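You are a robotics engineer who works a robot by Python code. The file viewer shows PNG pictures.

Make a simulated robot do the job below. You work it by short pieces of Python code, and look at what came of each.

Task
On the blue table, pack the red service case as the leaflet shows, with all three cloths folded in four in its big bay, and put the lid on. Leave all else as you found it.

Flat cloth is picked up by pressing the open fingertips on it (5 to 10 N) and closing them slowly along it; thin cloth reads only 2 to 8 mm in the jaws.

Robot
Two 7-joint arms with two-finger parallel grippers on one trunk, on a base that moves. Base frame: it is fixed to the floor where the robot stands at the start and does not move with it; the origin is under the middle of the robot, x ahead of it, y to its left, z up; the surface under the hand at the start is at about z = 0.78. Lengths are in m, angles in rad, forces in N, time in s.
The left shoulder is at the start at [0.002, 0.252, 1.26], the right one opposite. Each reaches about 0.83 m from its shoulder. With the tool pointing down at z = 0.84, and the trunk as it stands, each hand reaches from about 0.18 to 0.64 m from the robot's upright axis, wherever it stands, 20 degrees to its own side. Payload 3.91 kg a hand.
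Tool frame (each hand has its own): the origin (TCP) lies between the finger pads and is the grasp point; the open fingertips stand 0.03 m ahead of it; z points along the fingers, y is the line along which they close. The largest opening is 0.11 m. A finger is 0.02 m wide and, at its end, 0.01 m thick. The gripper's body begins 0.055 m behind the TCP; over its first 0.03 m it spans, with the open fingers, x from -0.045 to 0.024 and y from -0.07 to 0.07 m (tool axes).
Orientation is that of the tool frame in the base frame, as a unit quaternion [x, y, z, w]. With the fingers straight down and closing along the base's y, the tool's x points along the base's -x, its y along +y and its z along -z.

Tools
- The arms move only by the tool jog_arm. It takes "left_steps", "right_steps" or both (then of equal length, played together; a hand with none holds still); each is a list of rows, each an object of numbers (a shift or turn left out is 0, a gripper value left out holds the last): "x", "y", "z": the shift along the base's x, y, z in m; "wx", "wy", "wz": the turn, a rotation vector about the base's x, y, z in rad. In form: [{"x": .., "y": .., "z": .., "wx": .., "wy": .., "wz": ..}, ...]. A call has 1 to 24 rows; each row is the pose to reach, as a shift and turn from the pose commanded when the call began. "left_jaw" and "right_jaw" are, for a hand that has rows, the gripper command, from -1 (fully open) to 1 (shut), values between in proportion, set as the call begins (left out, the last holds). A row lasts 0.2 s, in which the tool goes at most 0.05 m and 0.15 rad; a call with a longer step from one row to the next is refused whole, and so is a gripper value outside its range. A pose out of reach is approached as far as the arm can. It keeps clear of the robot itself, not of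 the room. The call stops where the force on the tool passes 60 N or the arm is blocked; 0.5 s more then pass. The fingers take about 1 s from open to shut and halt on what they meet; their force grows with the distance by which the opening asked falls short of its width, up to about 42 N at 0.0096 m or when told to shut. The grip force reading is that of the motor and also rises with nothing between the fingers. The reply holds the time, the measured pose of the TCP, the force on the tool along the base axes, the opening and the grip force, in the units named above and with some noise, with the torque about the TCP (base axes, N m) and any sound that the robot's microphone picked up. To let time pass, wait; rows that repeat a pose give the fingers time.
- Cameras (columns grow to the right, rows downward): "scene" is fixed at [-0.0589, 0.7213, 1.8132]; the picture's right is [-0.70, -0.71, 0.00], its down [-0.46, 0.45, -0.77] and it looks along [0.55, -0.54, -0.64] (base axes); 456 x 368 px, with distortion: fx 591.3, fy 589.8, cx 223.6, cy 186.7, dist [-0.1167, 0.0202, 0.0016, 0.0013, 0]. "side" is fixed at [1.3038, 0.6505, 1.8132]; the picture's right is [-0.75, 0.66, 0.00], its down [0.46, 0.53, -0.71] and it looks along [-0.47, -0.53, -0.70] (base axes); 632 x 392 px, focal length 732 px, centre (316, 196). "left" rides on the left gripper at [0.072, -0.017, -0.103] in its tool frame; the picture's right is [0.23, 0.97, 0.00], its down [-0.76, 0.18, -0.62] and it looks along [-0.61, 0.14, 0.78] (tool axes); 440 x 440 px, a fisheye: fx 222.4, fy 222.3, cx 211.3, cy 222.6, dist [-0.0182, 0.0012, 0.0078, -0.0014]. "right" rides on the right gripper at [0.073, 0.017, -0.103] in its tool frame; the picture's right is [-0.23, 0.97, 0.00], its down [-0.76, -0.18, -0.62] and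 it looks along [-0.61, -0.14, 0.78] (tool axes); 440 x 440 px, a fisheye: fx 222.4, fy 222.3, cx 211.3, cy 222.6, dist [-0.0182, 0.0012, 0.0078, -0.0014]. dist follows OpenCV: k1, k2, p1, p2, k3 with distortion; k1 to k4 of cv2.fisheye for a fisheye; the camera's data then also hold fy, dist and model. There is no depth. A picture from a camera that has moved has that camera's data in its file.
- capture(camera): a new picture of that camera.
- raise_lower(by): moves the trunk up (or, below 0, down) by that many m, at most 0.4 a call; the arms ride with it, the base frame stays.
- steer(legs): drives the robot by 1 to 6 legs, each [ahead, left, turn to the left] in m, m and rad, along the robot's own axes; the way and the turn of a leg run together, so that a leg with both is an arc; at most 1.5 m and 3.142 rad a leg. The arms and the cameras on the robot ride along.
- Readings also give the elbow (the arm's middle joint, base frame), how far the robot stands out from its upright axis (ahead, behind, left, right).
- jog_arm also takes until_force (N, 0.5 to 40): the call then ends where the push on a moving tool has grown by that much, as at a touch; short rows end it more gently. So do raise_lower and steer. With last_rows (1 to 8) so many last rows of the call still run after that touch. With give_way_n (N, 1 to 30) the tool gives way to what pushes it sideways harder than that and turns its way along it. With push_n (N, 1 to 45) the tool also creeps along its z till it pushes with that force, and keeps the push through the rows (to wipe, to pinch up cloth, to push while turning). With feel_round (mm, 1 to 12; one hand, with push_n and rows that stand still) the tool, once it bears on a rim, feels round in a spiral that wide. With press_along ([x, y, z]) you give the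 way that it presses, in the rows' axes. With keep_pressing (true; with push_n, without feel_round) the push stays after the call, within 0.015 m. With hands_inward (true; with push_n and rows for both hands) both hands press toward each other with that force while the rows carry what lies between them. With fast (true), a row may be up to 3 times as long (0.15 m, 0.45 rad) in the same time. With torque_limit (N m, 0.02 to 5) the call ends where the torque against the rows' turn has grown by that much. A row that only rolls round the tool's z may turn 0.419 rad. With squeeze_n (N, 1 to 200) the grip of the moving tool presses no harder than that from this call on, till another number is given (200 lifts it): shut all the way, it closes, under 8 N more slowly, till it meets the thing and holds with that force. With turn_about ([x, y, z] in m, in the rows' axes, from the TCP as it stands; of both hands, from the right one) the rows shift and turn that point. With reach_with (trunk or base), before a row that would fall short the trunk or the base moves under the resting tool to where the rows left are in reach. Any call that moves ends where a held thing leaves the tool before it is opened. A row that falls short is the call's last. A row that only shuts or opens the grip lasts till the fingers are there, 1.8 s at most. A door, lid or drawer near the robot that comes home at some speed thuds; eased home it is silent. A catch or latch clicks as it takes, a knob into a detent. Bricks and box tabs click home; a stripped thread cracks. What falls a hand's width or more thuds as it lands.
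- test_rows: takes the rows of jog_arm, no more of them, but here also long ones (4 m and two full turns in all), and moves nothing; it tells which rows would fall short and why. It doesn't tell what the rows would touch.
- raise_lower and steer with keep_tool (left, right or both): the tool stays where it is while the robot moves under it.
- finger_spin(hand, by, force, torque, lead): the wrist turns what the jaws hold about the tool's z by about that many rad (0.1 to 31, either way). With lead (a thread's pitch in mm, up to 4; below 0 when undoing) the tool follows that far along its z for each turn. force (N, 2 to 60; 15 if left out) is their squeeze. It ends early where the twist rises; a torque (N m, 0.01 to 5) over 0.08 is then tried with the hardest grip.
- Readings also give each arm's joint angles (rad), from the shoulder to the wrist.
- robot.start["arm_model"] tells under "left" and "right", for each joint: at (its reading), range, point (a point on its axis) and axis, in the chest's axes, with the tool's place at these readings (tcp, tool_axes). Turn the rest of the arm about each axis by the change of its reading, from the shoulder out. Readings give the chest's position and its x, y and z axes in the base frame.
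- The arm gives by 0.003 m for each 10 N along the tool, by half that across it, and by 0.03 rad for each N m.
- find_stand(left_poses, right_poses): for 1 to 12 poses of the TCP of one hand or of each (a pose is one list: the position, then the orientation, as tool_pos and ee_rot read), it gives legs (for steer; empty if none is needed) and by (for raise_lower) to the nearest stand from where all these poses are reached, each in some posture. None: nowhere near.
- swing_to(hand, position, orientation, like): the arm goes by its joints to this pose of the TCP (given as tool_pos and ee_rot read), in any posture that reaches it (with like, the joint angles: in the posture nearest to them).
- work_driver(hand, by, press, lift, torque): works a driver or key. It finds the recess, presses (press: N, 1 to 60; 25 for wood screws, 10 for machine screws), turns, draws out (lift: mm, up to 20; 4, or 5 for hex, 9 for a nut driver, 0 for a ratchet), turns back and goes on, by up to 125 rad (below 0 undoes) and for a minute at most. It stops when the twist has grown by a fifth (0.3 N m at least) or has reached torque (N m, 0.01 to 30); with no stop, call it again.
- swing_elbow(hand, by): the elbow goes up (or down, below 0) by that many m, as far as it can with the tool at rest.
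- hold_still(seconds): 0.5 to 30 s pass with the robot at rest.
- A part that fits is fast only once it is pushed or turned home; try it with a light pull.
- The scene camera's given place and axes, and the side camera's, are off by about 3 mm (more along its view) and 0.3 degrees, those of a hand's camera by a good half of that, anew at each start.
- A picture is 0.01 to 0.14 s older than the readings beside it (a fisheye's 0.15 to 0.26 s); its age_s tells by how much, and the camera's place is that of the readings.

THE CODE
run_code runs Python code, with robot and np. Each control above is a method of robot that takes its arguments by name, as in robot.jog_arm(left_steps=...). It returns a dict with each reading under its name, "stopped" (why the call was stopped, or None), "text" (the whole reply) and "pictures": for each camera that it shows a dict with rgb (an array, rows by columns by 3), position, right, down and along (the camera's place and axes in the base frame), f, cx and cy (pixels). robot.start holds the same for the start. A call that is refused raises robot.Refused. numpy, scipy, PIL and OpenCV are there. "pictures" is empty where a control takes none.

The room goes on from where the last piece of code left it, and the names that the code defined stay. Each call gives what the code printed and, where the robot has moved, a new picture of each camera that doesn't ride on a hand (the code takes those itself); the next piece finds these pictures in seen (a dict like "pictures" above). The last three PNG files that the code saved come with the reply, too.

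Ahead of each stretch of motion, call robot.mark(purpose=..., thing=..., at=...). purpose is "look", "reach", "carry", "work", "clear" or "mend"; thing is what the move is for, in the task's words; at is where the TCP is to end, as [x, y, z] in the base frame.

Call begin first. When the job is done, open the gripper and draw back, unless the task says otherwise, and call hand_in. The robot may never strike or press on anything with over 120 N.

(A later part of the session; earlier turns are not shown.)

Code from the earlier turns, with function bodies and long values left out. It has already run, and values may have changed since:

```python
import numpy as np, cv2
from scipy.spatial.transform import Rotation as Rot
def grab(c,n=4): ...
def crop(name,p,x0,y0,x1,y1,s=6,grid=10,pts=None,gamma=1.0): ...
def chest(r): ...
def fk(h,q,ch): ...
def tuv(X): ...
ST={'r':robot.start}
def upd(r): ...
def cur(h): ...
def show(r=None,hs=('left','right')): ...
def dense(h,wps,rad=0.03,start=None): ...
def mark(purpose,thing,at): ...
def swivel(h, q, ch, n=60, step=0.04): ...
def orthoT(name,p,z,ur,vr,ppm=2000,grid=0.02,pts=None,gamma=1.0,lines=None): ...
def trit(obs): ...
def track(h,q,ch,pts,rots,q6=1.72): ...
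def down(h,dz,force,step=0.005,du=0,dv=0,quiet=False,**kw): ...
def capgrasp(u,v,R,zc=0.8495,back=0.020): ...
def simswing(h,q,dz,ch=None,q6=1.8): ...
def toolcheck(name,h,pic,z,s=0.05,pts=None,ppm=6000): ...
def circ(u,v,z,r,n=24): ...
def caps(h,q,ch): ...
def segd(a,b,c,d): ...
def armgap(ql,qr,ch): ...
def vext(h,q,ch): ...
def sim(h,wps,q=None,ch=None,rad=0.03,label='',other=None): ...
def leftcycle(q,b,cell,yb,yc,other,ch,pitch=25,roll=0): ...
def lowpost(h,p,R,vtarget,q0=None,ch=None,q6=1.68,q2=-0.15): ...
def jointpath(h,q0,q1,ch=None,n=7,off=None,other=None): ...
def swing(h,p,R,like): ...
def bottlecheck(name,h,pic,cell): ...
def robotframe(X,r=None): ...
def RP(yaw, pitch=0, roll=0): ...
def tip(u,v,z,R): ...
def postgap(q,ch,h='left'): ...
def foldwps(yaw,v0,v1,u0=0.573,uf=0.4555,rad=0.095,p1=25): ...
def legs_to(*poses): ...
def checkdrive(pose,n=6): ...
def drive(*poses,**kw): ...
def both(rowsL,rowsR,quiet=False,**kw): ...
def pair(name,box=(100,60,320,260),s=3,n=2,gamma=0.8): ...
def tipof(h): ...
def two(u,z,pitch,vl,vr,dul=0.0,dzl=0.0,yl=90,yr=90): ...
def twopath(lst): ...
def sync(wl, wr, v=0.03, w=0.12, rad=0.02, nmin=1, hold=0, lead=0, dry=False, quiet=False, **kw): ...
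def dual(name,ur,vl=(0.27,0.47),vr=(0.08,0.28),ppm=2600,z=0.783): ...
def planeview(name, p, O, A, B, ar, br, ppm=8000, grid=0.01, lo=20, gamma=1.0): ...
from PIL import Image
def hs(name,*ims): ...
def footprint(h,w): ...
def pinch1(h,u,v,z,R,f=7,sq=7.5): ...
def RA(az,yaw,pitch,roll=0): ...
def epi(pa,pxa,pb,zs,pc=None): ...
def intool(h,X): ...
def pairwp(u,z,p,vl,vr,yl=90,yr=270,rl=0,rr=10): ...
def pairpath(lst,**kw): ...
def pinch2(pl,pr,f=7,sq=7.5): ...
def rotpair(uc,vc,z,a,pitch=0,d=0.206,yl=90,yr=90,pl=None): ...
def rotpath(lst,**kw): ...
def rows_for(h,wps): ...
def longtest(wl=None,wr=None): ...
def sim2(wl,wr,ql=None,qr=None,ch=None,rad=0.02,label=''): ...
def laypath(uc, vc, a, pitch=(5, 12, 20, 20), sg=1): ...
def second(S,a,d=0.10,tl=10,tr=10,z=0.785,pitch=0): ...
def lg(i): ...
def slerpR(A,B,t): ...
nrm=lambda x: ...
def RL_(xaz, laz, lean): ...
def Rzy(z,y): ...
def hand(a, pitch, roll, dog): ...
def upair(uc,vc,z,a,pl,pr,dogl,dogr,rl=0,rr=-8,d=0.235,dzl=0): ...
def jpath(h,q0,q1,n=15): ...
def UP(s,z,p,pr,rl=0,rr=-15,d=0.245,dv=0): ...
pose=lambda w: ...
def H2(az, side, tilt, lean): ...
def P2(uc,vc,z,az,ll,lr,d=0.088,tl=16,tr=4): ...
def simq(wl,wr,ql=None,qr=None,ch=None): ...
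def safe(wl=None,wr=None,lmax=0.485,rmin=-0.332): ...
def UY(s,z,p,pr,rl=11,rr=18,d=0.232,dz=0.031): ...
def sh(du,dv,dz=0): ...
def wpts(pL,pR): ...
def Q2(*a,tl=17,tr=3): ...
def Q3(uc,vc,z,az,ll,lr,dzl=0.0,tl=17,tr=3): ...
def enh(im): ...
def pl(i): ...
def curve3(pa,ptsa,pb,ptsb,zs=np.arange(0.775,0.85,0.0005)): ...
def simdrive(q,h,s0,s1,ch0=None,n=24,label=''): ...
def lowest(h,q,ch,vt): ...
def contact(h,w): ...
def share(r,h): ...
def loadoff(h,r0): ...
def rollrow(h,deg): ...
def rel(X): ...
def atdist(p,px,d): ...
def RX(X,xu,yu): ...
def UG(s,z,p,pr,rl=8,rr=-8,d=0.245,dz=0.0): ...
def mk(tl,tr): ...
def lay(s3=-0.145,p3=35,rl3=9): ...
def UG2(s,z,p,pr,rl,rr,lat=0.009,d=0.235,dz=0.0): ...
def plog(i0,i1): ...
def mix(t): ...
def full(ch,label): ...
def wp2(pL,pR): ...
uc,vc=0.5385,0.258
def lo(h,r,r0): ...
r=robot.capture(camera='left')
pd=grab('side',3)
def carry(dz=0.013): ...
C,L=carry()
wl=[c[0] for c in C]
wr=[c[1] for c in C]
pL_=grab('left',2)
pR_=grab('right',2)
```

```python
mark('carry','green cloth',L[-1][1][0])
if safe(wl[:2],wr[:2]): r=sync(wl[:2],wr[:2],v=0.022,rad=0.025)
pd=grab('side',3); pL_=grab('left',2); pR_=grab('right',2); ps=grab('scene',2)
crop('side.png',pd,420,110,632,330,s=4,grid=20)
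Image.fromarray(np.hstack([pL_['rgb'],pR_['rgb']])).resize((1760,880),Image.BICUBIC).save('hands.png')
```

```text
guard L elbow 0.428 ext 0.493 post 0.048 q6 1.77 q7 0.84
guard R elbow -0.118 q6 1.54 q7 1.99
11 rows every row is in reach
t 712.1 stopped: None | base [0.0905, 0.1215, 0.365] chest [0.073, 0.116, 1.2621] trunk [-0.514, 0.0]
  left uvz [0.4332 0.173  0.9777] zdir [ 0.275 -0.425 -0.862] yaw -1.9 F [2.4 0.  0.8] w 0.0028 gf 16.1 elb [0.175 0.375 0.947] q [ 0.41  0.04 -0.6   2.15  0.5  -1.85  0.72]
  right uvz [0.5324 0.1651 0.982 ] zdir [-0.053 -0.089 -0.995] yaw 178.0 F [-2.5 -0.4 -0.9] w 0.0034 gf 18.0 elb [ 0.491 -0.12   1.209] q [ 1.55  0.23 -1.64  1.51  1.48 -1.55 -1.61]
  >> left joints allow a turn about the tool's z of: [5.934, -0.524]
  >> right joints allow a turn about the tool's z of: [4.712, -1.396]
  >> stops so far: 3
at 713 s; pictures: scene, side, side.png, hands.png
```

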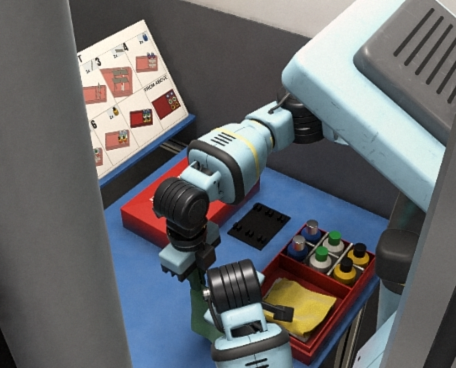

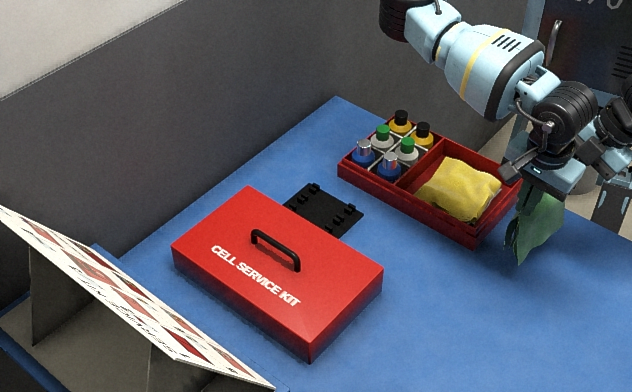

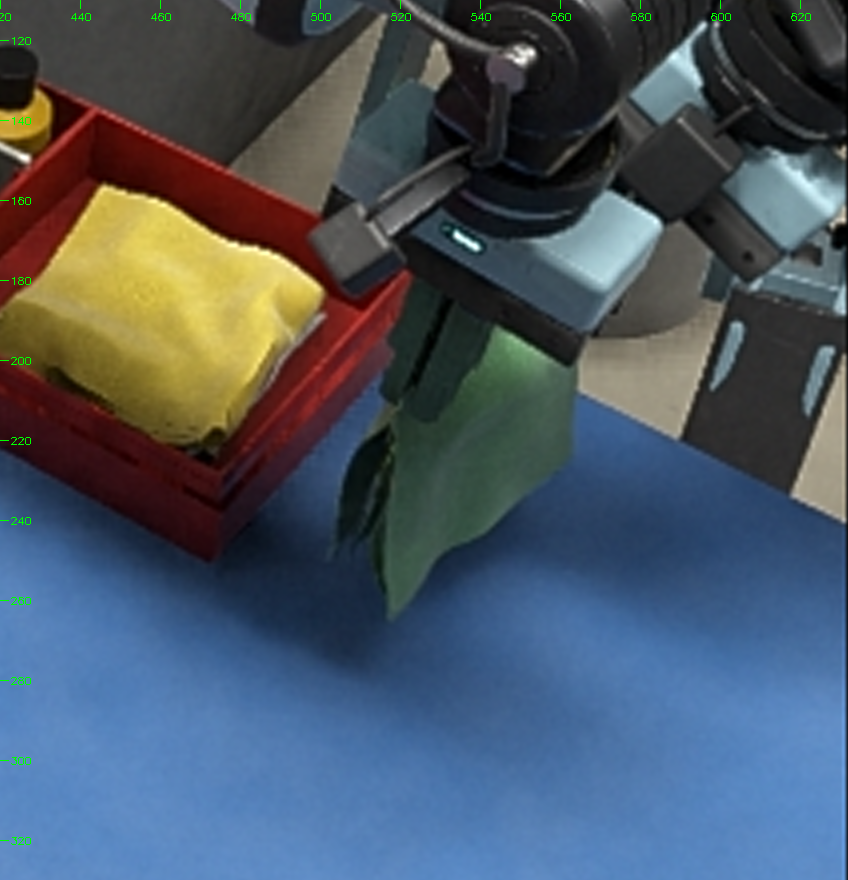

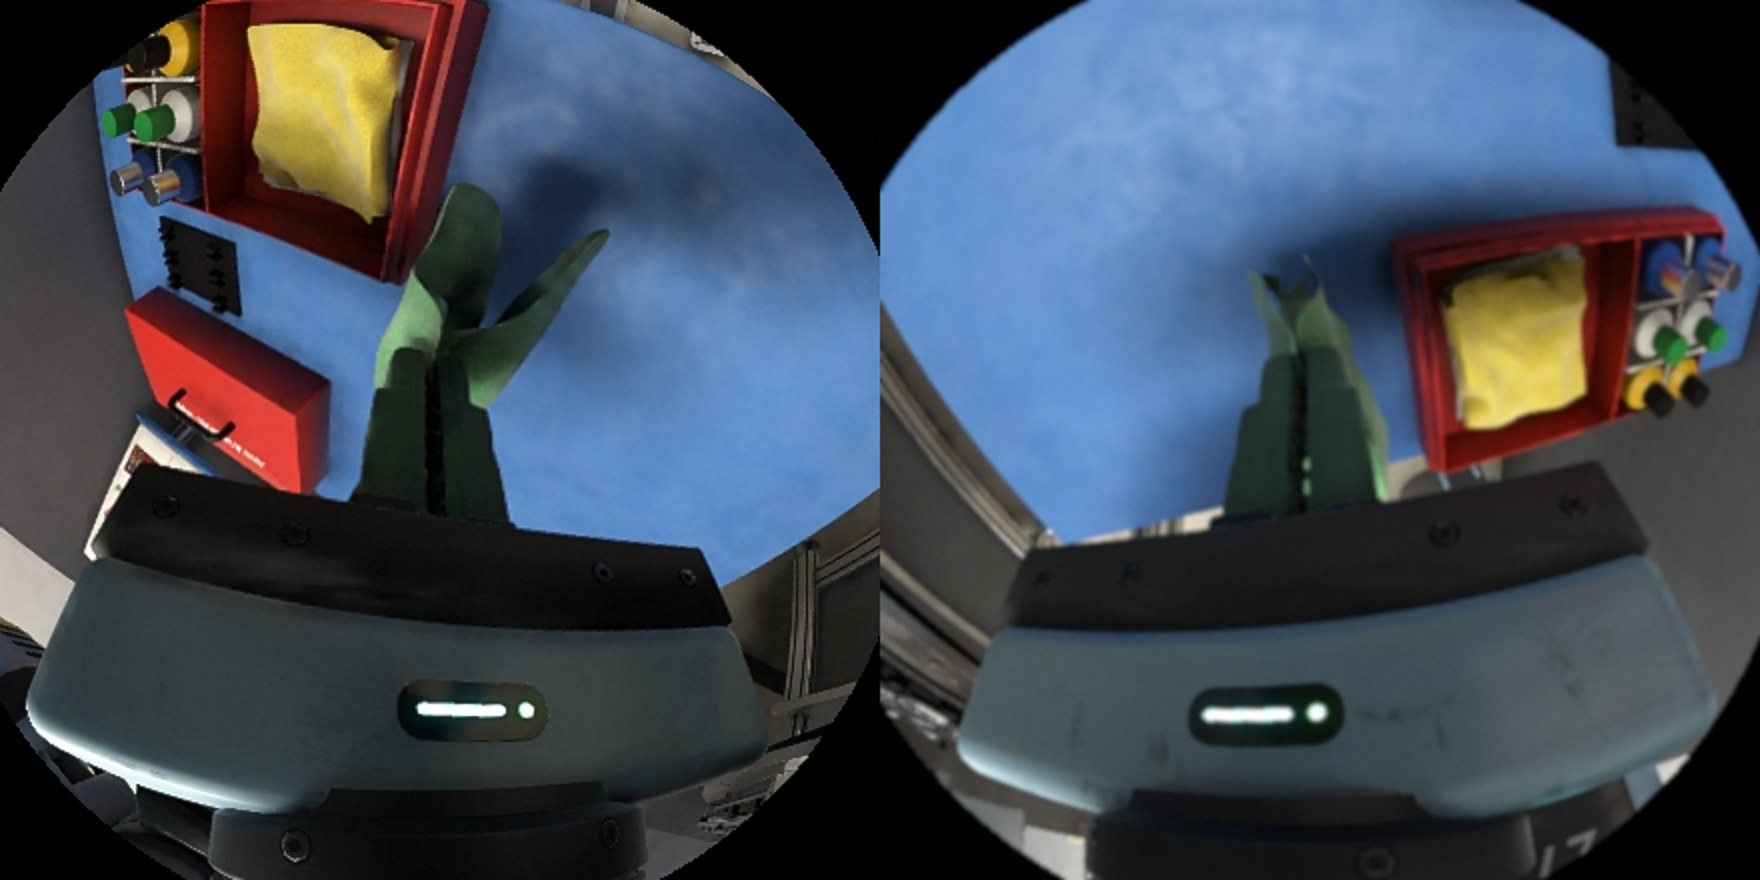

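```python
im1=orthoT(None,pL_,0.808,(0.30,0.54),(-0.13,0.11),ppm=2500)
im2=orthoT(None,pR_,0.808,(0.30,0.54),(-0.13,0.11),ppm=2500)
im3=orthoT(None,pd,0.808,(0.30,0.54),(-0.13,0.11),ppm=2500)
Image.fromarray(np.hstack([im1,im2,im3])).save('o.png')
print(tipof('left'),tipof('right'))
print('far-left-half corner',trit([(pd,(517,264.5)),(pR_,(184,134.5))]))
print('far-right-half corner',trit([(pd,(502.5,250)),(pR_,(212,127))]))
print('near-left-half corner',trit([(pd,(563,226)),(pL_,(304,115))]))
```

```text
[0.4415 0.1602 0.9518] [0.5308 0.1624 0.9522]
far-left-half corner (array([0.5364, 0.1819, 0.8349]), [array([-0.4,  0. ]), array([-0.4,  0.5])])
far-right-half corner (array([0.5408, 0.1506, 0.8546]), [array([-1.1, -0.2]), array([-1.4,  1.1])])
near-left-half corner (array([0.4044, 0.1985, 0.8382]), [array([-2.6, -1.1]), array([4.8, 1.6])])
at 713 s; pictures: o.png
```

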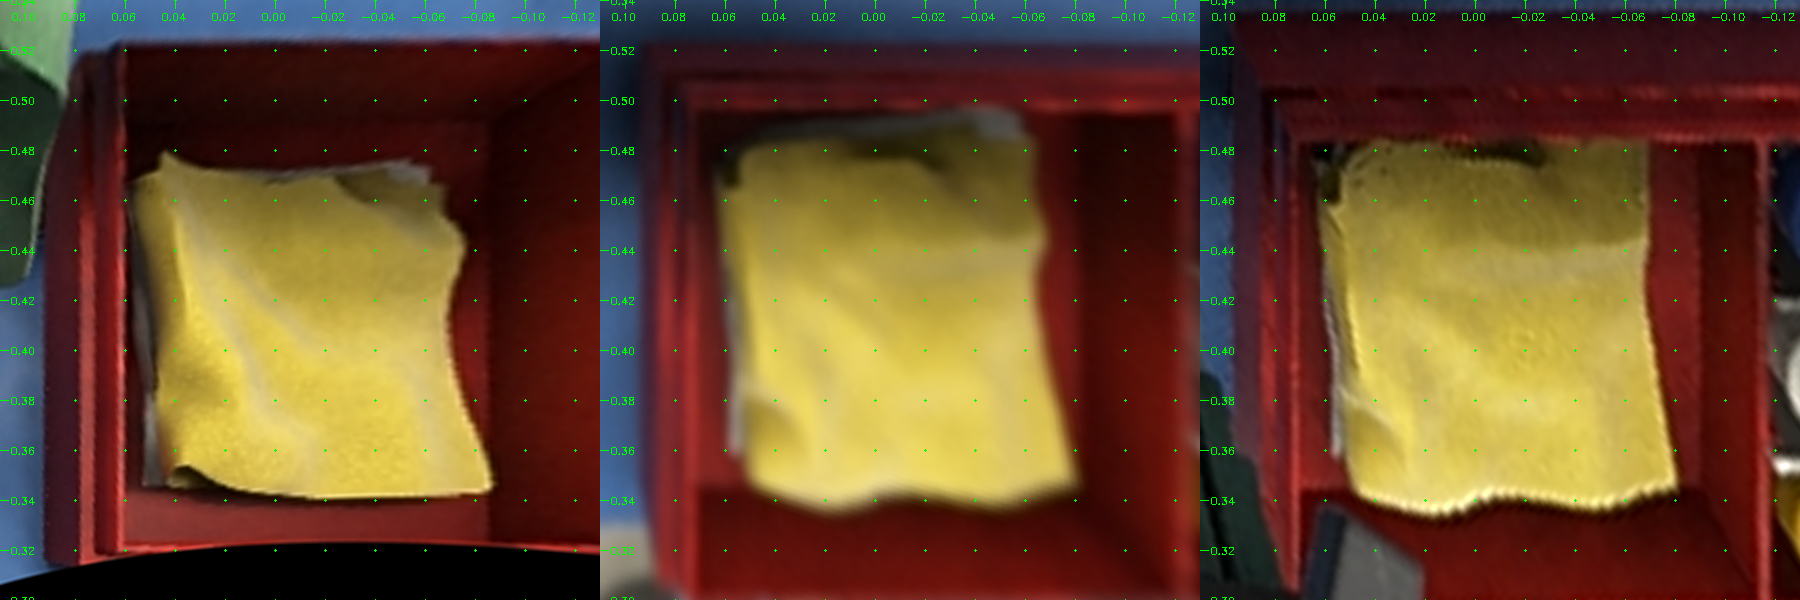

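```python
D2=0.080; UB=0.418
C=[Q3(0.46,0.085,0.970,-1,-27,-9),Q3(0.427,-0.01,0.970,0,-27,-14),Q3(UB+0.001,-0.07,0.953,0,-25,-18,.003),Q3(UB,-0.096,0.936,0,-24,-19,.005)]
wl=[c[0] for c in C]; wr=[c[1] for c in C]
simq(wl,wr)
mark('carry','green cloth',Q3(UB,0.033,0.836,0,-16,-15,.002)[1][0])
if safe(wl,wr): r=sync(wl,wr,v=0.02,rad=0.025)
pd=grab('side',3); pL_=grab('left',2); pR_=grab('right',2); ps=grab('scene',2)
a1=crop(None,pd,370,60,550,260,s=4,grid=20); a2=crop(None,ps,220,180,400,368,s=4.25,grid=20)
h=min(a1.shape[0],a2.shape[0]); Image.fromarray(np.hstack([a1[:h],a2[:h]])).save('side.png')
Image.fromarray(np.hstack([pL_['rgb'],pR_['rgb']])).resize((1760,880),Image.BICUBIC).save('hands.png')
```

```text
L [ 0.57  0.05 -0.93  2.15  0.51 -1.77  1.1 ] [0.22 0.38 0.97] 0.000 | R [ 1.59  0.44 -1.66  1.82  1.5  -1.62 -1.53] [ 0.49 -0.19  1.22] 0.000 gap 0.020
L [ 0.57 -0.16 -1.14  2.03  0.33 -1.76  1.25] [0.22 0.31 0.97] 0.000 | R [ 1.6   0.67 -1.71  2.09  1.48 -1.67 -1.49] [ 0.47 -0.26  1.23] 0.000 gap 0.021
L [ 0.57 -0.3  -1.24  1.83  0.25 -1.72  1.29] [0.22 0.26 0.98] 0.000 | R [ 1.59  0.8  -1.78  2.17  1.41 -1.69 -1.53] [ 0.45 -0.3   1.23] 0.000 gap 0.021
L [ 0.57 -0.35 -1.28  1.72  0.22 -1.66  1.3 ] [0.22 0.24 0.99] 0.000 | R [ 1.57  0.86 -1.82  2.18  1.35 -1.67 -1.57] [ 0.44 -0.32  1.22] 0.000 gap 0.021
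guard L elbow 0.413 ext 0.475 post 0.066 q6 1.81 q7 1.30
guard R elbow -0.321 q6 1.69 q7 1.61
16 rows every row is in reach
t 715.0 stopped: stopped in row 1 (left hand): the arm was blocked (forearm on something outside); the commanded pose is now the measured one | base [0.0906, 0.1216, 0.365] chest [0.0727, 0.116, 1.2623] trunk [-0.514, 0.0]
  left uvz [0.431  0.1711 0.9748] zdir [ 0.276 -0.428 -0.861] yaw -1.7 F [1.8 0.1 0.8] w 0.0028 gf 15.5 elb [0.267 0.532 1.068] q [ 0.99  0.49 -1.24  2.15  0.88 -1.34  1.31]
  right uvz [0.5323 0.1654 0.982 ] zdir [-0.055 -0.089 -0.995] yaw 178.0 F [-2.  -0.7 -0.6] w 0.0034 gf 17.7 elb [ 0.491 -0.119  1.213] q [ 1.56  0.23 -1.66  1.51  1.5  -1.54 -1.61]
  >> left joints allow a turn about the tool's z of: [5.934, -2.443]
  >> right joints allow a turn about the tool's z of: [4.712, -1.396]
  >> the left forearm leant on something, up to 28 N
  >> stops so far: 4
  >> stopped in row 1 (left hand): the arm was blocked (forearm on something outside); the commanded pose is now the measured one
at 716 s; pictures: scene, side, side.png, hands.png
```

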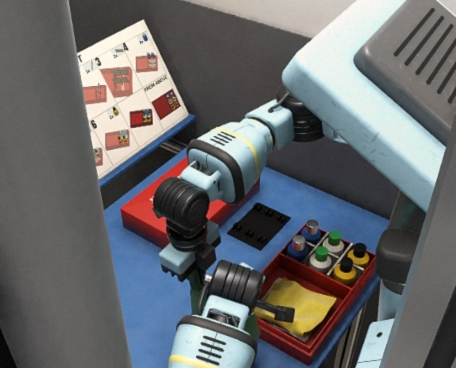

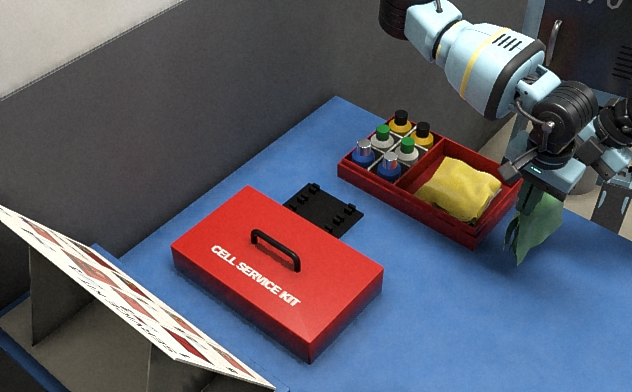

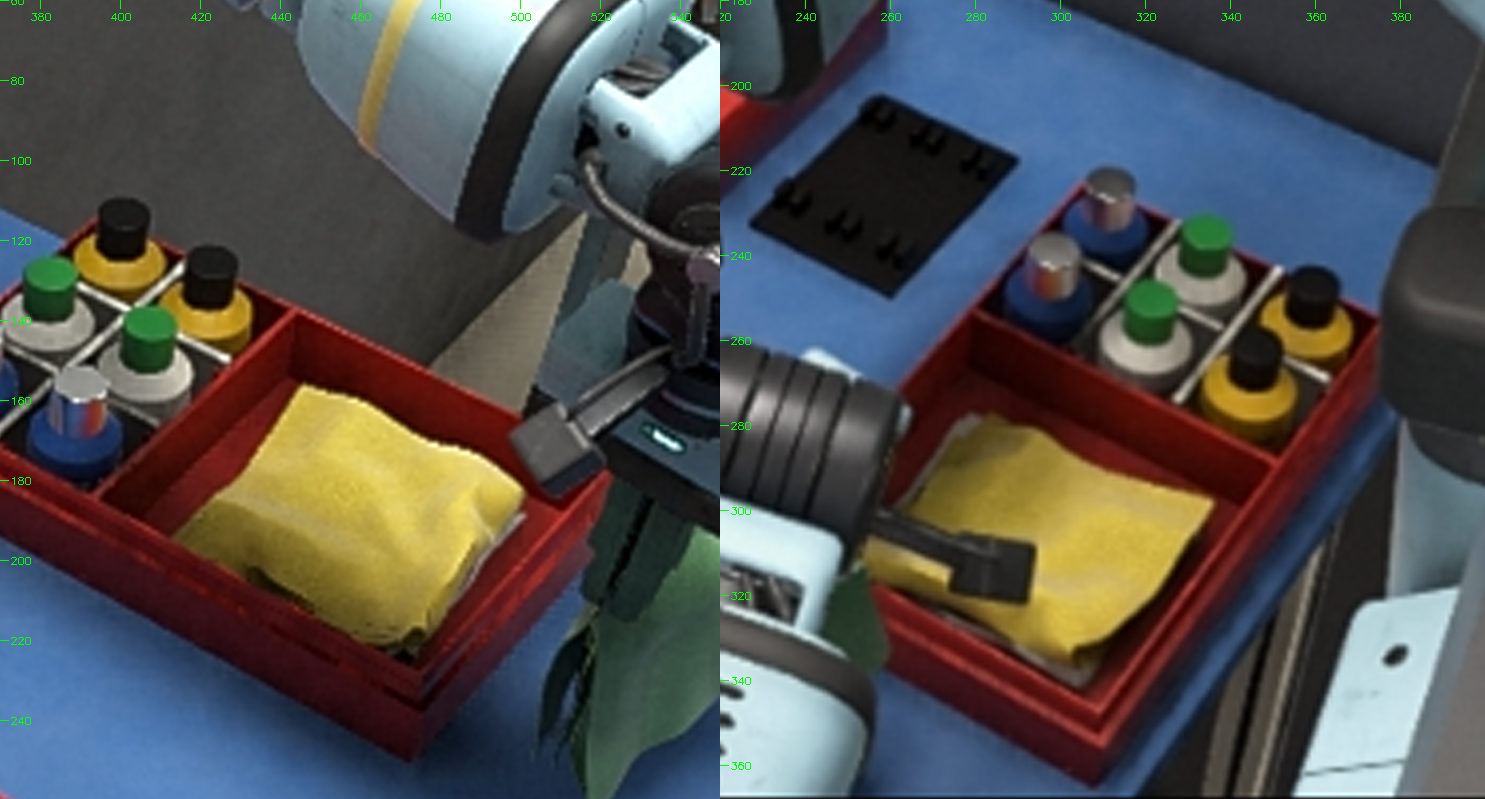

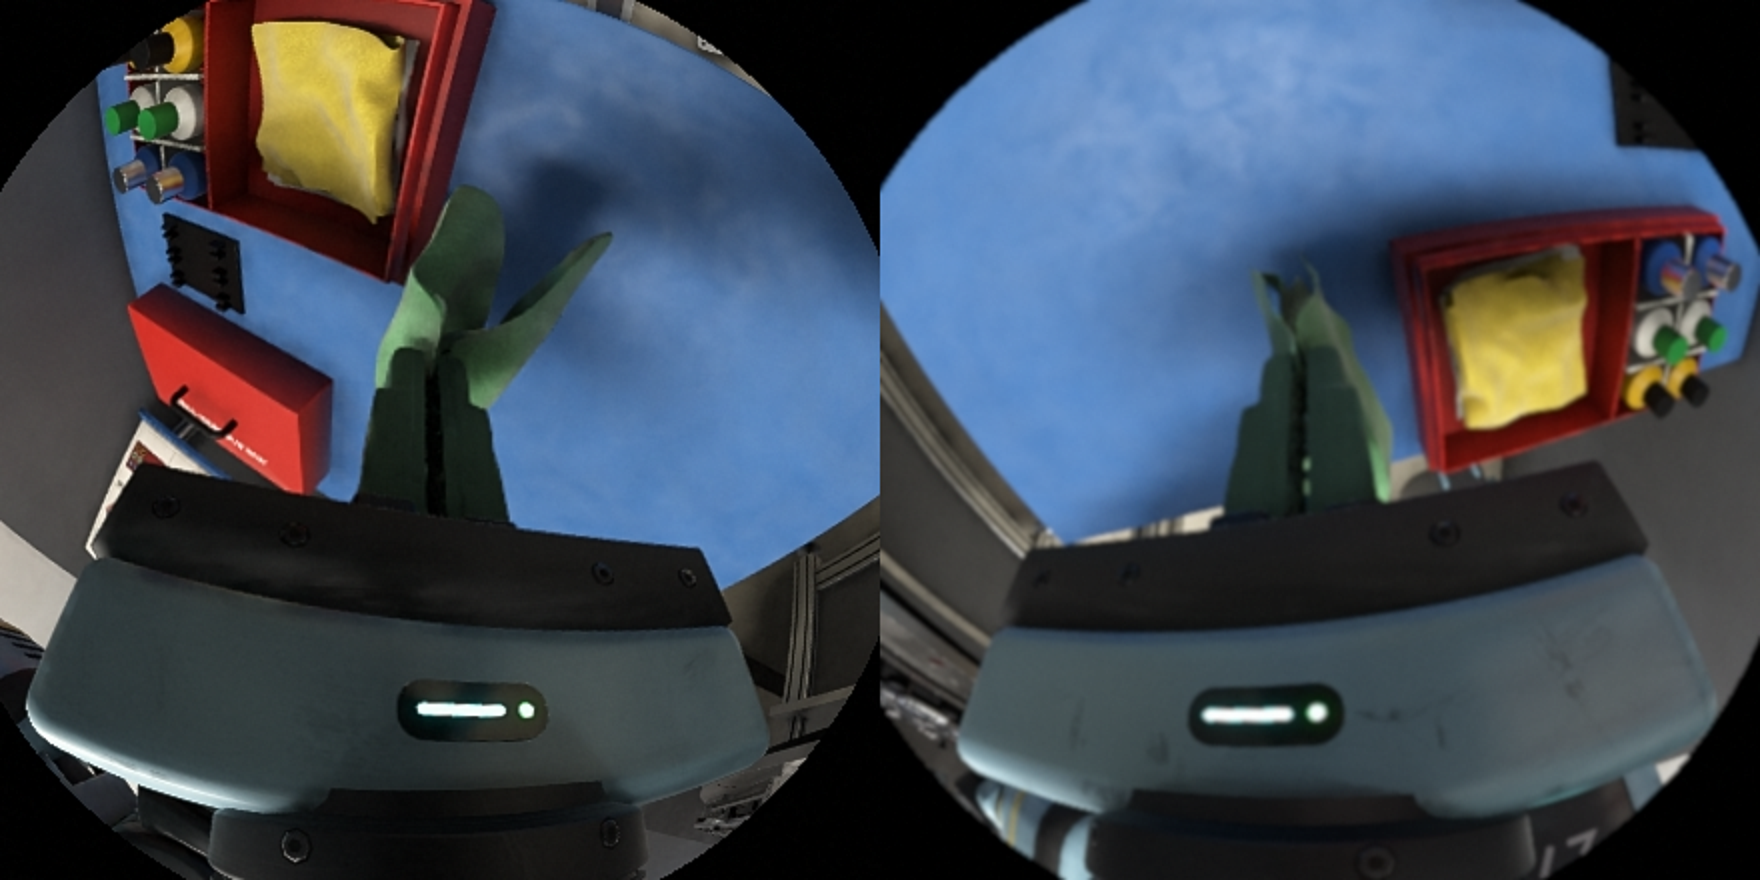

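```python
r=ST['r']; ch=chest(r); ql=np.array(r['left_joint angles'])
for s in swivel('left',ql,ch,n=30)[::3]: print(np.round(s[1],3),np.round(s[0],2))
for vt in(0.48,0.465,0.45):
    q_=lowest('left',ql,ch,vt); simq(wl,wr,ql=q_)
plog(212,214)
```

```text
[0.335 0.541 1.239] [ 1.66  0.47 -1.95  2.15  0.97 -0.82  1.74]
[0.329 0.546 1.222] [ 1.6   0.49 -1.88  2.15  0.97 -0.87  1.69]
[0.324 0.549 1.204] [ 1.53  0.51 -1.81  2.15  0.97 -0.92  1.65]
[0.318 0.551 1.187] [ 1.46  0.52 -1.74  2.15  0.97 -0.98  1.6 ]
[0.311 0.552 1.169] [ 1.4   0.53 -1.67  2.15  0.96 -1.03  1.56]
[0.305 0.552 1.152] [ 1.33  0.53 -1.6   2.15  0.95 -1.08  1.52]
[0.298 0.55  1.135] [ 1.26  0.53 -1.53  2.15  0.94 -1.13  1.48]
[0.29  0.547 1.118] [ 1.19  0.53 -1.46  2.15  0.93 -1.18  1.44]
[0.283 0.543 1.101] [ 1.12  0.52 -1.38  2.15  0.91 -1.23  1.39]
[0.275 0.538 1.085] [ 1.05  0.51 -1.31  2.15  0.9  -1.28  1.35]
[0.267 0.531 1.069] [ 0.99  0.49 -1.24  2.15  0.88 -1.34  1.31]
[0.258 0.523 1.053] [ 0.92  0.47 -1.18  2.15  0.86 -1.39  1.27]
[0.25  0.514 1.038] [ 0.86  0.44 -1.11  2.15  0.83 -1.44  1.22]
[0.241 0.503 1.023] [ 0.8   0.41 -1.04  2.15  0.81 -1.49  1.17]
[0.232 0.491 1.01 ] [ 0.74  0.38 -0.98  2.15  0.78 -1.54  1.12]
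[0.223 0.478 0.997] [ 0.68  0.34 -0.92  2.15  0.75 -1.58  1.07]
[0.214 0.463 0.985] [ 0.63  0.3  -0.86  2.15  0.71 -1.63  1.02]
[0.205 0.448 0.975] [ 0.58  0.25 -0.8   2.15  0.67 -1.68  0.96]
[0.196 0.431 0.965] [ 0.53  0.2  -0.75  2.15  0.63 -1.72  0.91]
[0.187 0.413 0.957] [ 0.48  0.15 -0.7   2.15  0.59 -1.76  0.85]
[0.179 0.395 0.951] [ 0.44  0.1  -0.65  2.15  0.54 -1.8   0.78]
 swing [0.267 0.531 1.069] -> [0.223 0.478 0.997] [ 0.68  0.34 -0.92  2.15  0.75 -1.58  1.07] zmin 0.941
L [ 0.7   0.13 -1.04  2.15  0.6  -1.68  1.24] [0.25 0.41 0.99] 0.000 | R [ 1.6   0.43 -1.68  1.81  1.51 -1.6  -1.53] [ 0.49 -0.19  1.23] 0.000 gap 0.020
L [ 0.69 -0.11 -1.22  2.03  0.43 -1.71  1.38] [0.25 0.33 0.99] 0.000 | R [ 1.62  0.66 -1.74  2.09  1.49 -1.66 -1.49] [ 0.47 -0.26  1.24] 0.000 gap 0.021
L [ 0.69 -0.26 -1.31  1.83  0.35 -1.68  1.41] [0.25 0.28 1.  ] 0.000 | R [ 1.61  0.8  -1.81  2.17  1.42 -1.67 -1.53] [ 0.45 -0.3   1.23] 0.000 gap 0.021
L [ 0.68 -0.32 -1.35  1.72  0.32 -1.63  1.42] [0.25 0.26 1.  ] 0.000 | R [ 1.59  0.86 -1.85  2.18  1.36 -1.66 -1.57] [ 0.44 -0.32  1.23] 0.000 gap 0.021
 swing [0.267 0.531 1.069] -> [0.214 0.463 0.985] [ 0.63  0.3  -0.86  2.15  0.71 -1.63  1.02] zmin 0.941
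L [ 0.65  0.1  -1.    2.15  0.57 -1.72  1.18] [0.23 0.4  0.98] 0.000 | R [ 1.6   0.43 -1.68  1.81  1.51 -1.6  -1.53] [ 0.49 -0.19  1.23] 0.000 gap 0.020
L [ 0.63 -0.13 -1.18  2.03  0.38 -1.74  1.32] [0.24 0.32 0.98] 0.000 | R [ 1.62  0.66 -1.74  2.09  1.49 -1.66 -1.49] [ 0.47 -0.26  1.24] 0.000 gap 0.021
L [ 0.63 -0.28 -1.28  1.83  0.3  -1.7   1.36] [0.24 0.27 0.99] 0.000 | R [ 1.61  0.8  -1.81  2.17  1.42 -1.67 -1.53] [ 0.45 -0.3   1.23] 0.000 gap 0.021
L [ 0.63 -0.34 -1.32  1.72  0.27 -1.65  1.37] [0.24 0.25 1.  ] 0.000 | R [ 1.59  0.86 -1.85  2.18  1.36 -1.66 -1.57] [ 0.44 -0.32  1.23] 0.000 gap 0.021
 swing [0.267 0.531 1.069] -> [0.205 0.448 0.975] [ 0.58  0.25 -0.8   2.15  0.67 -1.68  0.96] zmin 0.941
L [ 0.59  0.06 -0.95  2.15  0.52 -1.76  1.12] [0.22 0.38 0.97] 0.000 | R [ 1.6   0.43 -1.68  1.81  1.51 -1.6  -1.53] [ 0.49 -0.19  1.23] 0.000 gap 0.020
L [ 0.58 -0.15 -1.15  2.03  0.34 -1.76  1.26] [0.22 0.31 0.97] 0.000 | R [ 1.62  0.66 -1.74  2.09  1.49 -1.66 -1.49] [ 0.47 -0.26  1.24] 0.000 gap 0.021
L [ 0.58 -0.29 -1.25  1.83  0.25 -1.71  1.3 ] [0.23 0.26 0.99] 0.000 | R [ 1.61  0.8  -1.81  2.17  1.42 -1.67 -1.53] [ 0.45 -0.3   1.23] 0.000 gap 0.021
L [ 0.58 -0.35 -1.29  1.72  0.22 -1.66  1.31] [0.22 0.24 0.99] 0.000 | R [ 1.59  0.86 -1.85  2.18  1.36 -1.66 -1.57] [ 0.44 -0.32  1.23] 0.000 gap 0.021
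212 559.6 | [0.43  0.145 0.953] z[ 0.28 -0.43 -0.86] y[ 0.03  0.9  -0.43] w0.0022 Fz0.8 e[0.16 0.38 0.96] q6 -1.80 q7 0.75 | [0.521 0.148 0.954] z[-0.06 -0.08 -0.99] y[-0.04 -1.    0.08] w0.0031 Fz-0.7 e[ 0.44 -0.13  1.14] q6 -1.80 q7 -1.74
213 565.2 | [ 0.363 -0.101  0.926] z[ 0.29 -0.39 -0.87] y[-0.01  0.91 -0.41] w0.0022 Fz0.3 e[0.29 0.29 1.06] q6 -1.40 q7 1.67 | [ 0.453 -0.094  0.922] z[-0.05 -0.33 -0.94] y[ 0.   -0.94  0.33] w0.0031 Fz-0.3 e[ 0.41 -0.32  1.19] q6 -1.74 q7 -1.67
at 716 s; pictures: none, as the robot has not moved
```

```python
mark('mend','green cloth',cur('left')[0])
r=upd(robot.swing_elbow(hand='left',by=-0.066)); show(r)
simq(wl,wr); print(safe(wl,wr))
```

```text
t 716.9 stopped: None | base [0.0905, 0.1215, 0.365] chest [0.0734, 0.1164, 1.2616] trunk [-0.514, 0.0]
  left uvz [0.4307 0.1712 0.9752] zdir [ 0.276 -0.428 -0.861] yaw -1.6 F [ 2.9 -1.   0.6] w 0.0028 gf 15.5 elb [0.229 0.486 1.003] q [ 0.72  0.36 -0.95  2.16  0.76 -1.56  1.11]
  right uvz [0.5317 0.1654 0.9817] zdir [-0.055 -0.089 -0.995] yaw 178.0 F [-2.7 -0.7 -0.5] w 0.0034 gf 17.8 elb [ 0.492 -0.119  1.213] q [ 1.56  0.23 -1.66  1.52  1.5  -1.54 -1.61]
  >> stops so far: 4
L [ 0.74  0.15 -1.07  2.16  0.63 -1.66  1.27] [0.25 0.42 0.99] 0.000 | R [ 1.61  0.44 -1.68  1.82  1.51 -1.61 -1.52] [ 0.49 -0.19  1.23] 0.000 gap 0.020
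L [ 0.73 -0.1  -1.24  2.03  0.45 -1.7   1.41] [0.26 0.33 0.99] 0.000 | R [ 1.63  0.67 -1.73  2.09  1.49 -1.66 -1.49] [ 0.47 -0.26  1.23] 0.000 gap 0.021
L [ 0.73 -0.26 -1.33  1.83  0.38 -1.67  1.45] [0.26 0.28 1.  ] 0.000 | R [ 1.61  0.8  -1.8   2.17  1.42 -1.68 -1.53] [ 0.45 -0.3   1.23] 0.000 gap 0.021
L [ 0.72 -0.32 -1.37  1.72  0.35 -1.62  1.45] [0.26 0.26 1.01] 0.000 | R [ 1.59  0.86 -1.84  2.19  1.36 -1.66 -1.57] [ 0.44 -0.32  1.23] 0.000 gap 0.021
guard L elbow 0.486 ext 0.551 post 0.042 q6 1.70 q7 1.45
guard R elbow -0.320 q6 1.67 q7 1.61
GUARD: NOT SAFE
False
at 717 s; pictures: scene, side
```

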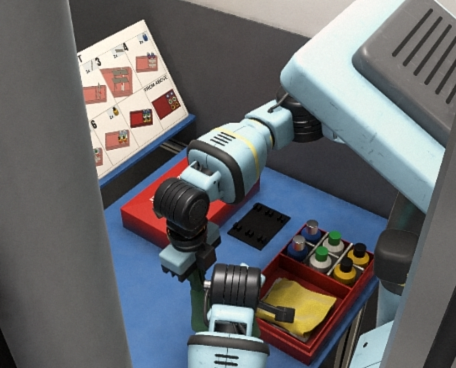

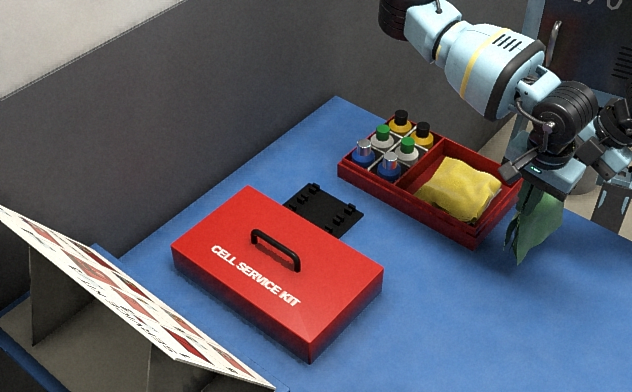

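```python
mark('carry','green cloth',Q3(UB,0.033,0.836,0,-16,-15,.002)[1][0])
if safe(wl,wr,lmax=0.49): r=sync(wl,wr,v=0.02,rad=0.025)
pd=grab('side',3); pL_=grab('left',2); pR_=grab('right',2); ps=grab('scene',2)
a1=crop(None,pd,370,60,550,260,s=4,grid=20); a2=crop(None,ps,220,180,400,368,s=4.25,grid=20)
h=min(a1.shape[0],a2.shape[0]); Image.fromarray(np.hstack([a1[:h],a2[:h]])).save('side.png')
Image.fromarray(np.hstack([pL_['rgb'],pR_['rgb']])).resize((1760,880),Image.BICUBIC).save('hands.png')
```

```text
guard L elbow 0.486 ext 0.551 post 0.042 q6 1.70 q7 1.45
guard R elbow -0.320 q6 1.67 q7 1.61
16 rows every row is in reach
t 718.7 stopped: stopped in row 1 (left hand): the arm was blocked (forearm on something outside); the commanded pose is now the measured one | base [0.0906, 0.1216, 0.365] chest [0.0725, 0.1156, 1.2624] trunk [-0.514, 0.0]
  left uvz [0.4308 0.1705 0.9746] zdir [ 0.273 -0.426 -0.863] yaw -1.5 F [1.9 0.1 0.9] w 0.0028 gf 15.9 elb [0.268 0.53  1.069] q [ 0.99  0.49 -1.25  2.15  0.88 -1.34  1.31]
  right uvz [0.5319 0.1652 0.9818] zdir [-0.055 -0.089 -0.995] yaw 178.0 F [-2.4 -0.6 -0.7] w 0.0034 gf 18.3 elb [ 0.49 -0.12  1.21] q [ 1.55  0.23 -1.64  1.51  1.48 -1.55 -1.61]
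  >> left joints allow a turn about the tool's z of: [5.934, -2.443]
  >> right joints allow a turn about the tool's z of: [4.712, -1.396]
  >> the left forearm leant on something, up to 29 N
  >> stops so far: 5
  >> stopped in row 1 (left hand): the arm was blocked (forearm on something outside); the commanded pose is now the measured one
at 719 s; pictures: scene, side, side.png, hands.png
```

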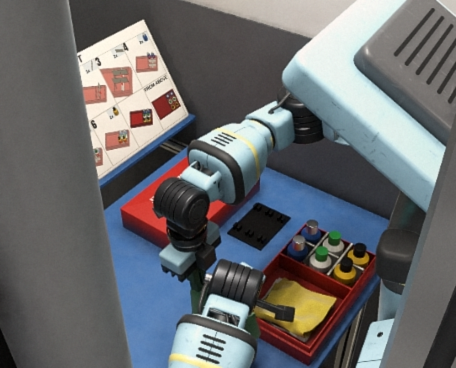

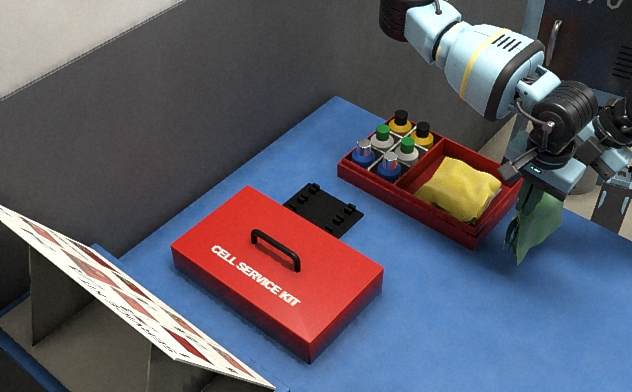

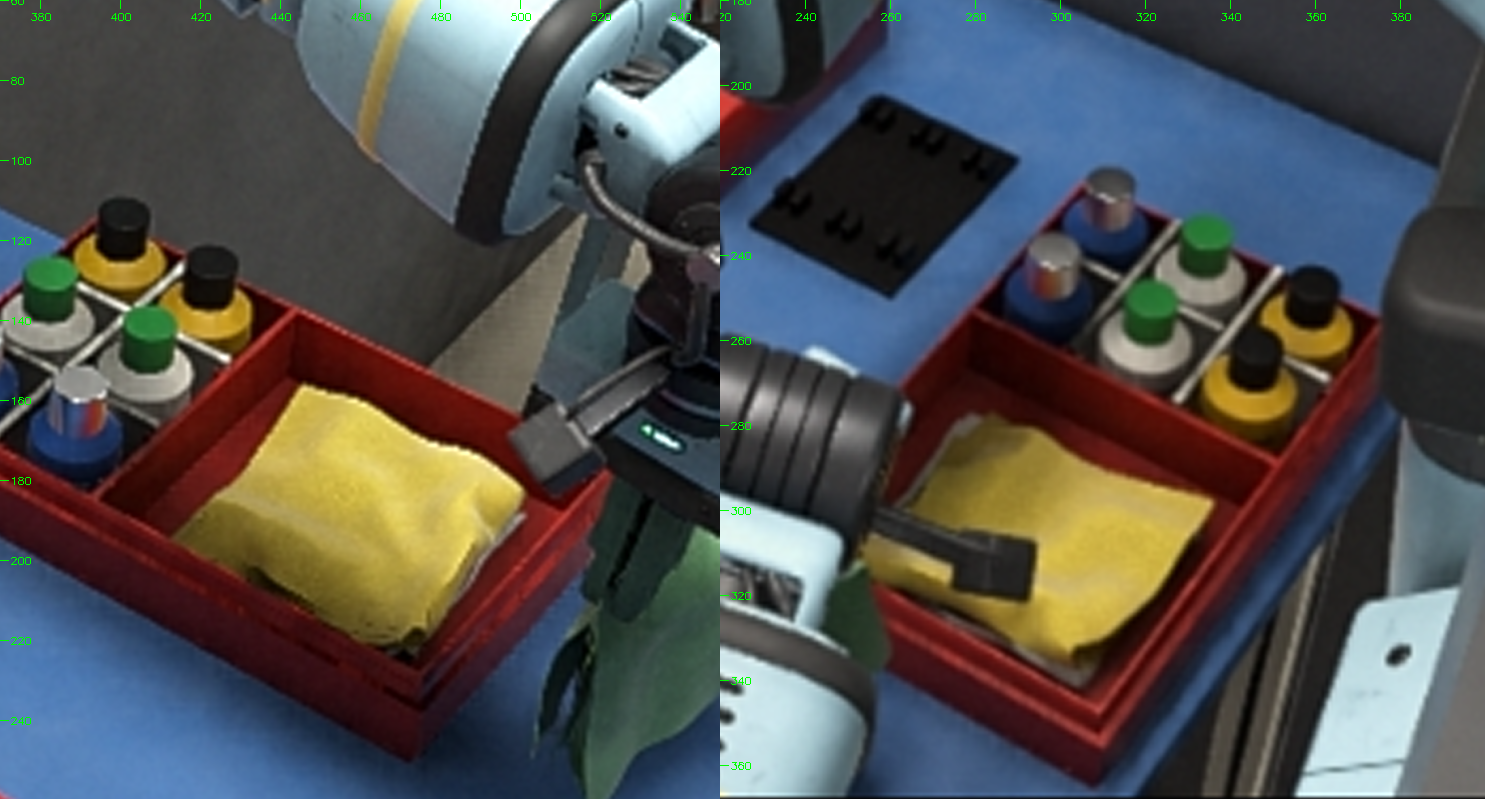

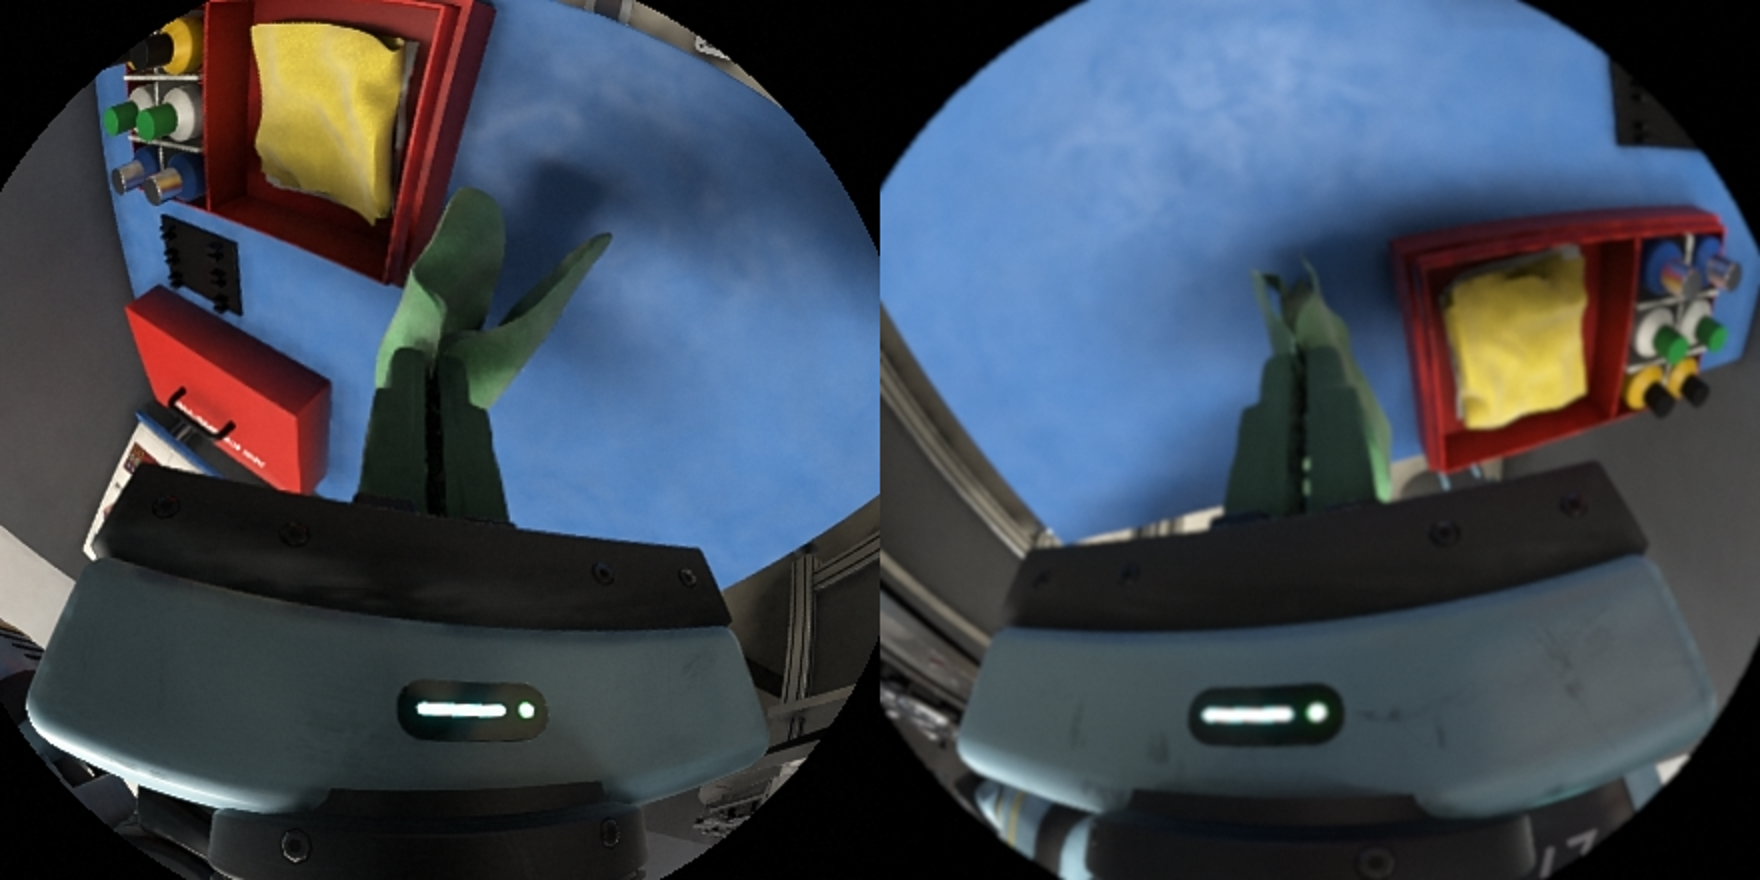

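```python
r=ST['r']; ch=chest(r); ql=np.array(r['left_joint angles'])
C0=[Q3(0.482,0.135,0.962,-1.7,-26.5,-6),Q3(0.46,0.085,0.970,-1,-27,-9),Q3(0.445,0.04,0.970,-0.5,-27,-11)]+C[1:]
q=ql
for c in C0:
    tcp,Rt,P_,_=fk('left',q,ch); pts,rots=dense('left',[c[0]],start=(tcp,Rot.from_matrix(Rt))); o=track('left',q,ch,pts,rots); q=o[-1][0]
    sw=swivel('left',q,ch,n=50)
    print(np.round(tuv(c[0][0]),3),'elbow path v',np.round([tuv(x[1])[1] for x in o[::max(1,len(o)//4)]],3),'end',np.round(tuv(o[-1][1]),3),np.round(q,2),'swivel max v %.3f'%max(s[1][1] for s in sw))
```

```text
[0.427 0.142 0.988] elbow path v [0.53  0.525 0.519 0.513] end [0.283 0.508 1.067] [ 1.01  0.41 -1.26  2.15  0.85 -1.38  1.38] swivel max v 0.529
[0.404 0.092 0.996] elbow path v [0.508 0.497 0.486 0.474] end [0.3   0.463 1.057] [ 1.    0.26 -1.3   2.15  0.77 -1.46  1.5 ] swivel max v 0.484
[0.389 0.046 0.996] elbow path v [0.463 0.451 0.44  0.428] end [0.31  0.418 1.051] [ 0.99  0.12 -1.36  2.1   0.69 -1.51  1.58] swivel max v 0.437
[ 0.371 -0.004  0.996] elbow path v [0.418 0.405 0.392 0.379] end [0.315 0.367 1.047] [ 0.98 -0.03 -1.41  2.03  0.62 -1.55  1.66] swivel max v 0.382
[ 0.363 -0.065  0.982] elbow path v [0.367 0.351 0.335 0.319] end [0.314 0.305 1.051] [ 0.97 -0.21 -1.48  1.83  0.57 -1.54  1.68] swivel max v 0.315
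[ 0.362 -0.091  0.967] elbow path v [0.305 0.299 0.293 0.286] end [0.31  0.28  1.053] [ 0.96 -0.29 -1.51  1.72  0.55 -1.51  1.68] swivel max v 0.287
at 719 s; pictures: none, as the robot has not moved
```

```python
c=C0[1]; print(safe([c[0]],[c[1]],lmax=0.535))
mark('carry','green cloth',Q3(UB,0.033,0.836,0,-16,-15,.002)[1][0])
r=sync([c[0]],[c[1]],v=0.02,rad=0.025)
```

```text
guard L elbow 0.530 ext 0.595 post 0.037 q6 1.46 q7 1.50
guard R elbow -0.185 q6 1.62 q7 1.61
True
6 rows every row is in reach
t 720.5 stopped: None | base [0.0905, 0.1215, 0.365] chest [0.0725, 0.1157, 1.2625] trunk [-0.514, 0.0]
  left uvz [0.4046 0.0917 0.9955] zdir [ 0.281 -0.443 -0.852] yaw -1.0 F [ 0.5 -0.1  0.7] w 0.0028 gf 15.7 elb [0.3   0.464 1.058] q [ 1.    0.26 -1.31  2.15  0.77 -1.46  1.5 ]
  right uvz [0.5018 0.0891 1.0001] zdir [-0.052 -0.155 -0.986] yaw 178.7 F [-0.5 -0.3 -0.2] w 0.0034 gf 17.7 elb [ 0.49  -0.187  1.227] q [ 1.59  0.44 -1.67  1.81  1.51 -1.61 -1.52]
  >> left joints allow a turn about the tool's z of: [5.76, -2.094]
  >> right joints allow a turn about the tool's z of: [4.538, -1.396]
  >> stops so far: 5
at 721 s; pictures: scene, side
```

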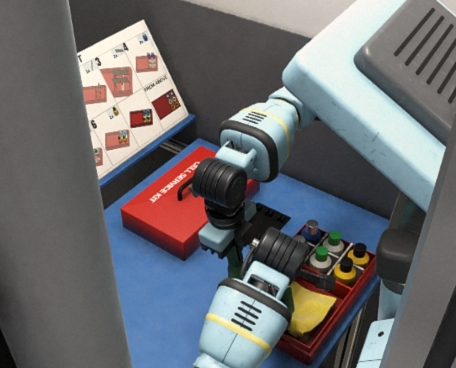

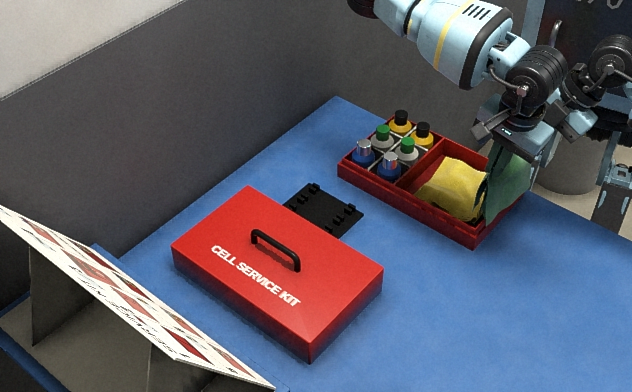

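```python
wl=[c[0] for c in C[1:]]; wr=[c[1] for c in C[1:]]
simq(wl,wr)
if safe(wl,wr): r=sync(wl,wr,v=0.02,rad=0.025)
pd=grab('side',3); pL_=grab('left',2); pR_=grab('right',2); ps=grab('scene',2)
a1=crop(None,pd,370,60,550,260,s=4,grid=20); a2=crop(None,ps,220,180,400,368,s=4.25,grid=20)
h=min(a1.shape[0],a2.shape[0]); Image.fromarray(np.hstack([a1[:h],a2[:h]])).save('side.png')
Image.fromarray(np.hstack([pL_['rgb'],pR_['rgb']])).resize((1760,880),Image.BICUBIC).save('hands.png')
```

```text
L [ 0.98 -0.03 -1.41  2.03  0.62 -1.55  1.66] [0.32 0.37 1.05] 0.000 | R [ 1.61  0.66 -1.73  2.09  1.48 -1.66 -1.49] [ 0.47 -0.26  1.23] 0.000 gap 0.021
L [ 0.97 -0.21 -1.48  1.83  0.57 -1.54  1.68] [0.32 0.31 1.05] 0.000 | R [ 1.6   0.8  -1.8   2.17  1.41 -1.68 -1.53] [ 0.45 -0.3   1.23] 0.000 gap 0.021
L [ 0.96 -0.29 -1.52  1.72  0.55 -1.51  1.68] [0.31 0.28 1.05] 0.000 | R [ 1.58  0.86 -1.84  2.18  1.35 -1.66 -1.57] [ 0.44 -0.32  1.22] 0.000 gap 0.021
guard L elbow 0.463 ext 0.528 post 0.064 q6 1.55 q7 1.68
guard R elbow -0.320 q6 1.68 q7 1.57
12 rows every row is in reach
t 725.4 stopped: None | base [0.0905, 0.1215, 0.365] chest [0.0728, 0.1159, 1.2622] trunk [-0.514, 0.0]
  left uvz [ 0.3615 -0.0913  0.9679] zdir [ 0.29  -0.384 -0.876] yaw 0.2 F [ 0.4 -0.2  0.2] w 0.0028 gf 15.1 elb [0.35  0.286 1.11 ] q [ 1.2  -0.3  -1.66  1.72  0.72 -1.37  1.88]
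  right uvz [ 0.4594 -0.0855  0.9651] zdir [-0.053 -0.326 -0.944] yaw -179.9 F [-0.5 -0.2 -0.1] w 0.0034 gf 17.6 elb [ 0.44  -0.321  1.224] q [ 1.58  0.86 -1.83  2.18  1.36 -1.67 -1.57]
  >> left joints allow a turn about the tool's z of: [0.524, 0.0]
  >> right joints allow a turn about the tool's z of: [4.712, -1.396]
  >> stops so far: 5
at 726 s; pictures: scene, side, side.png, hands.png
```

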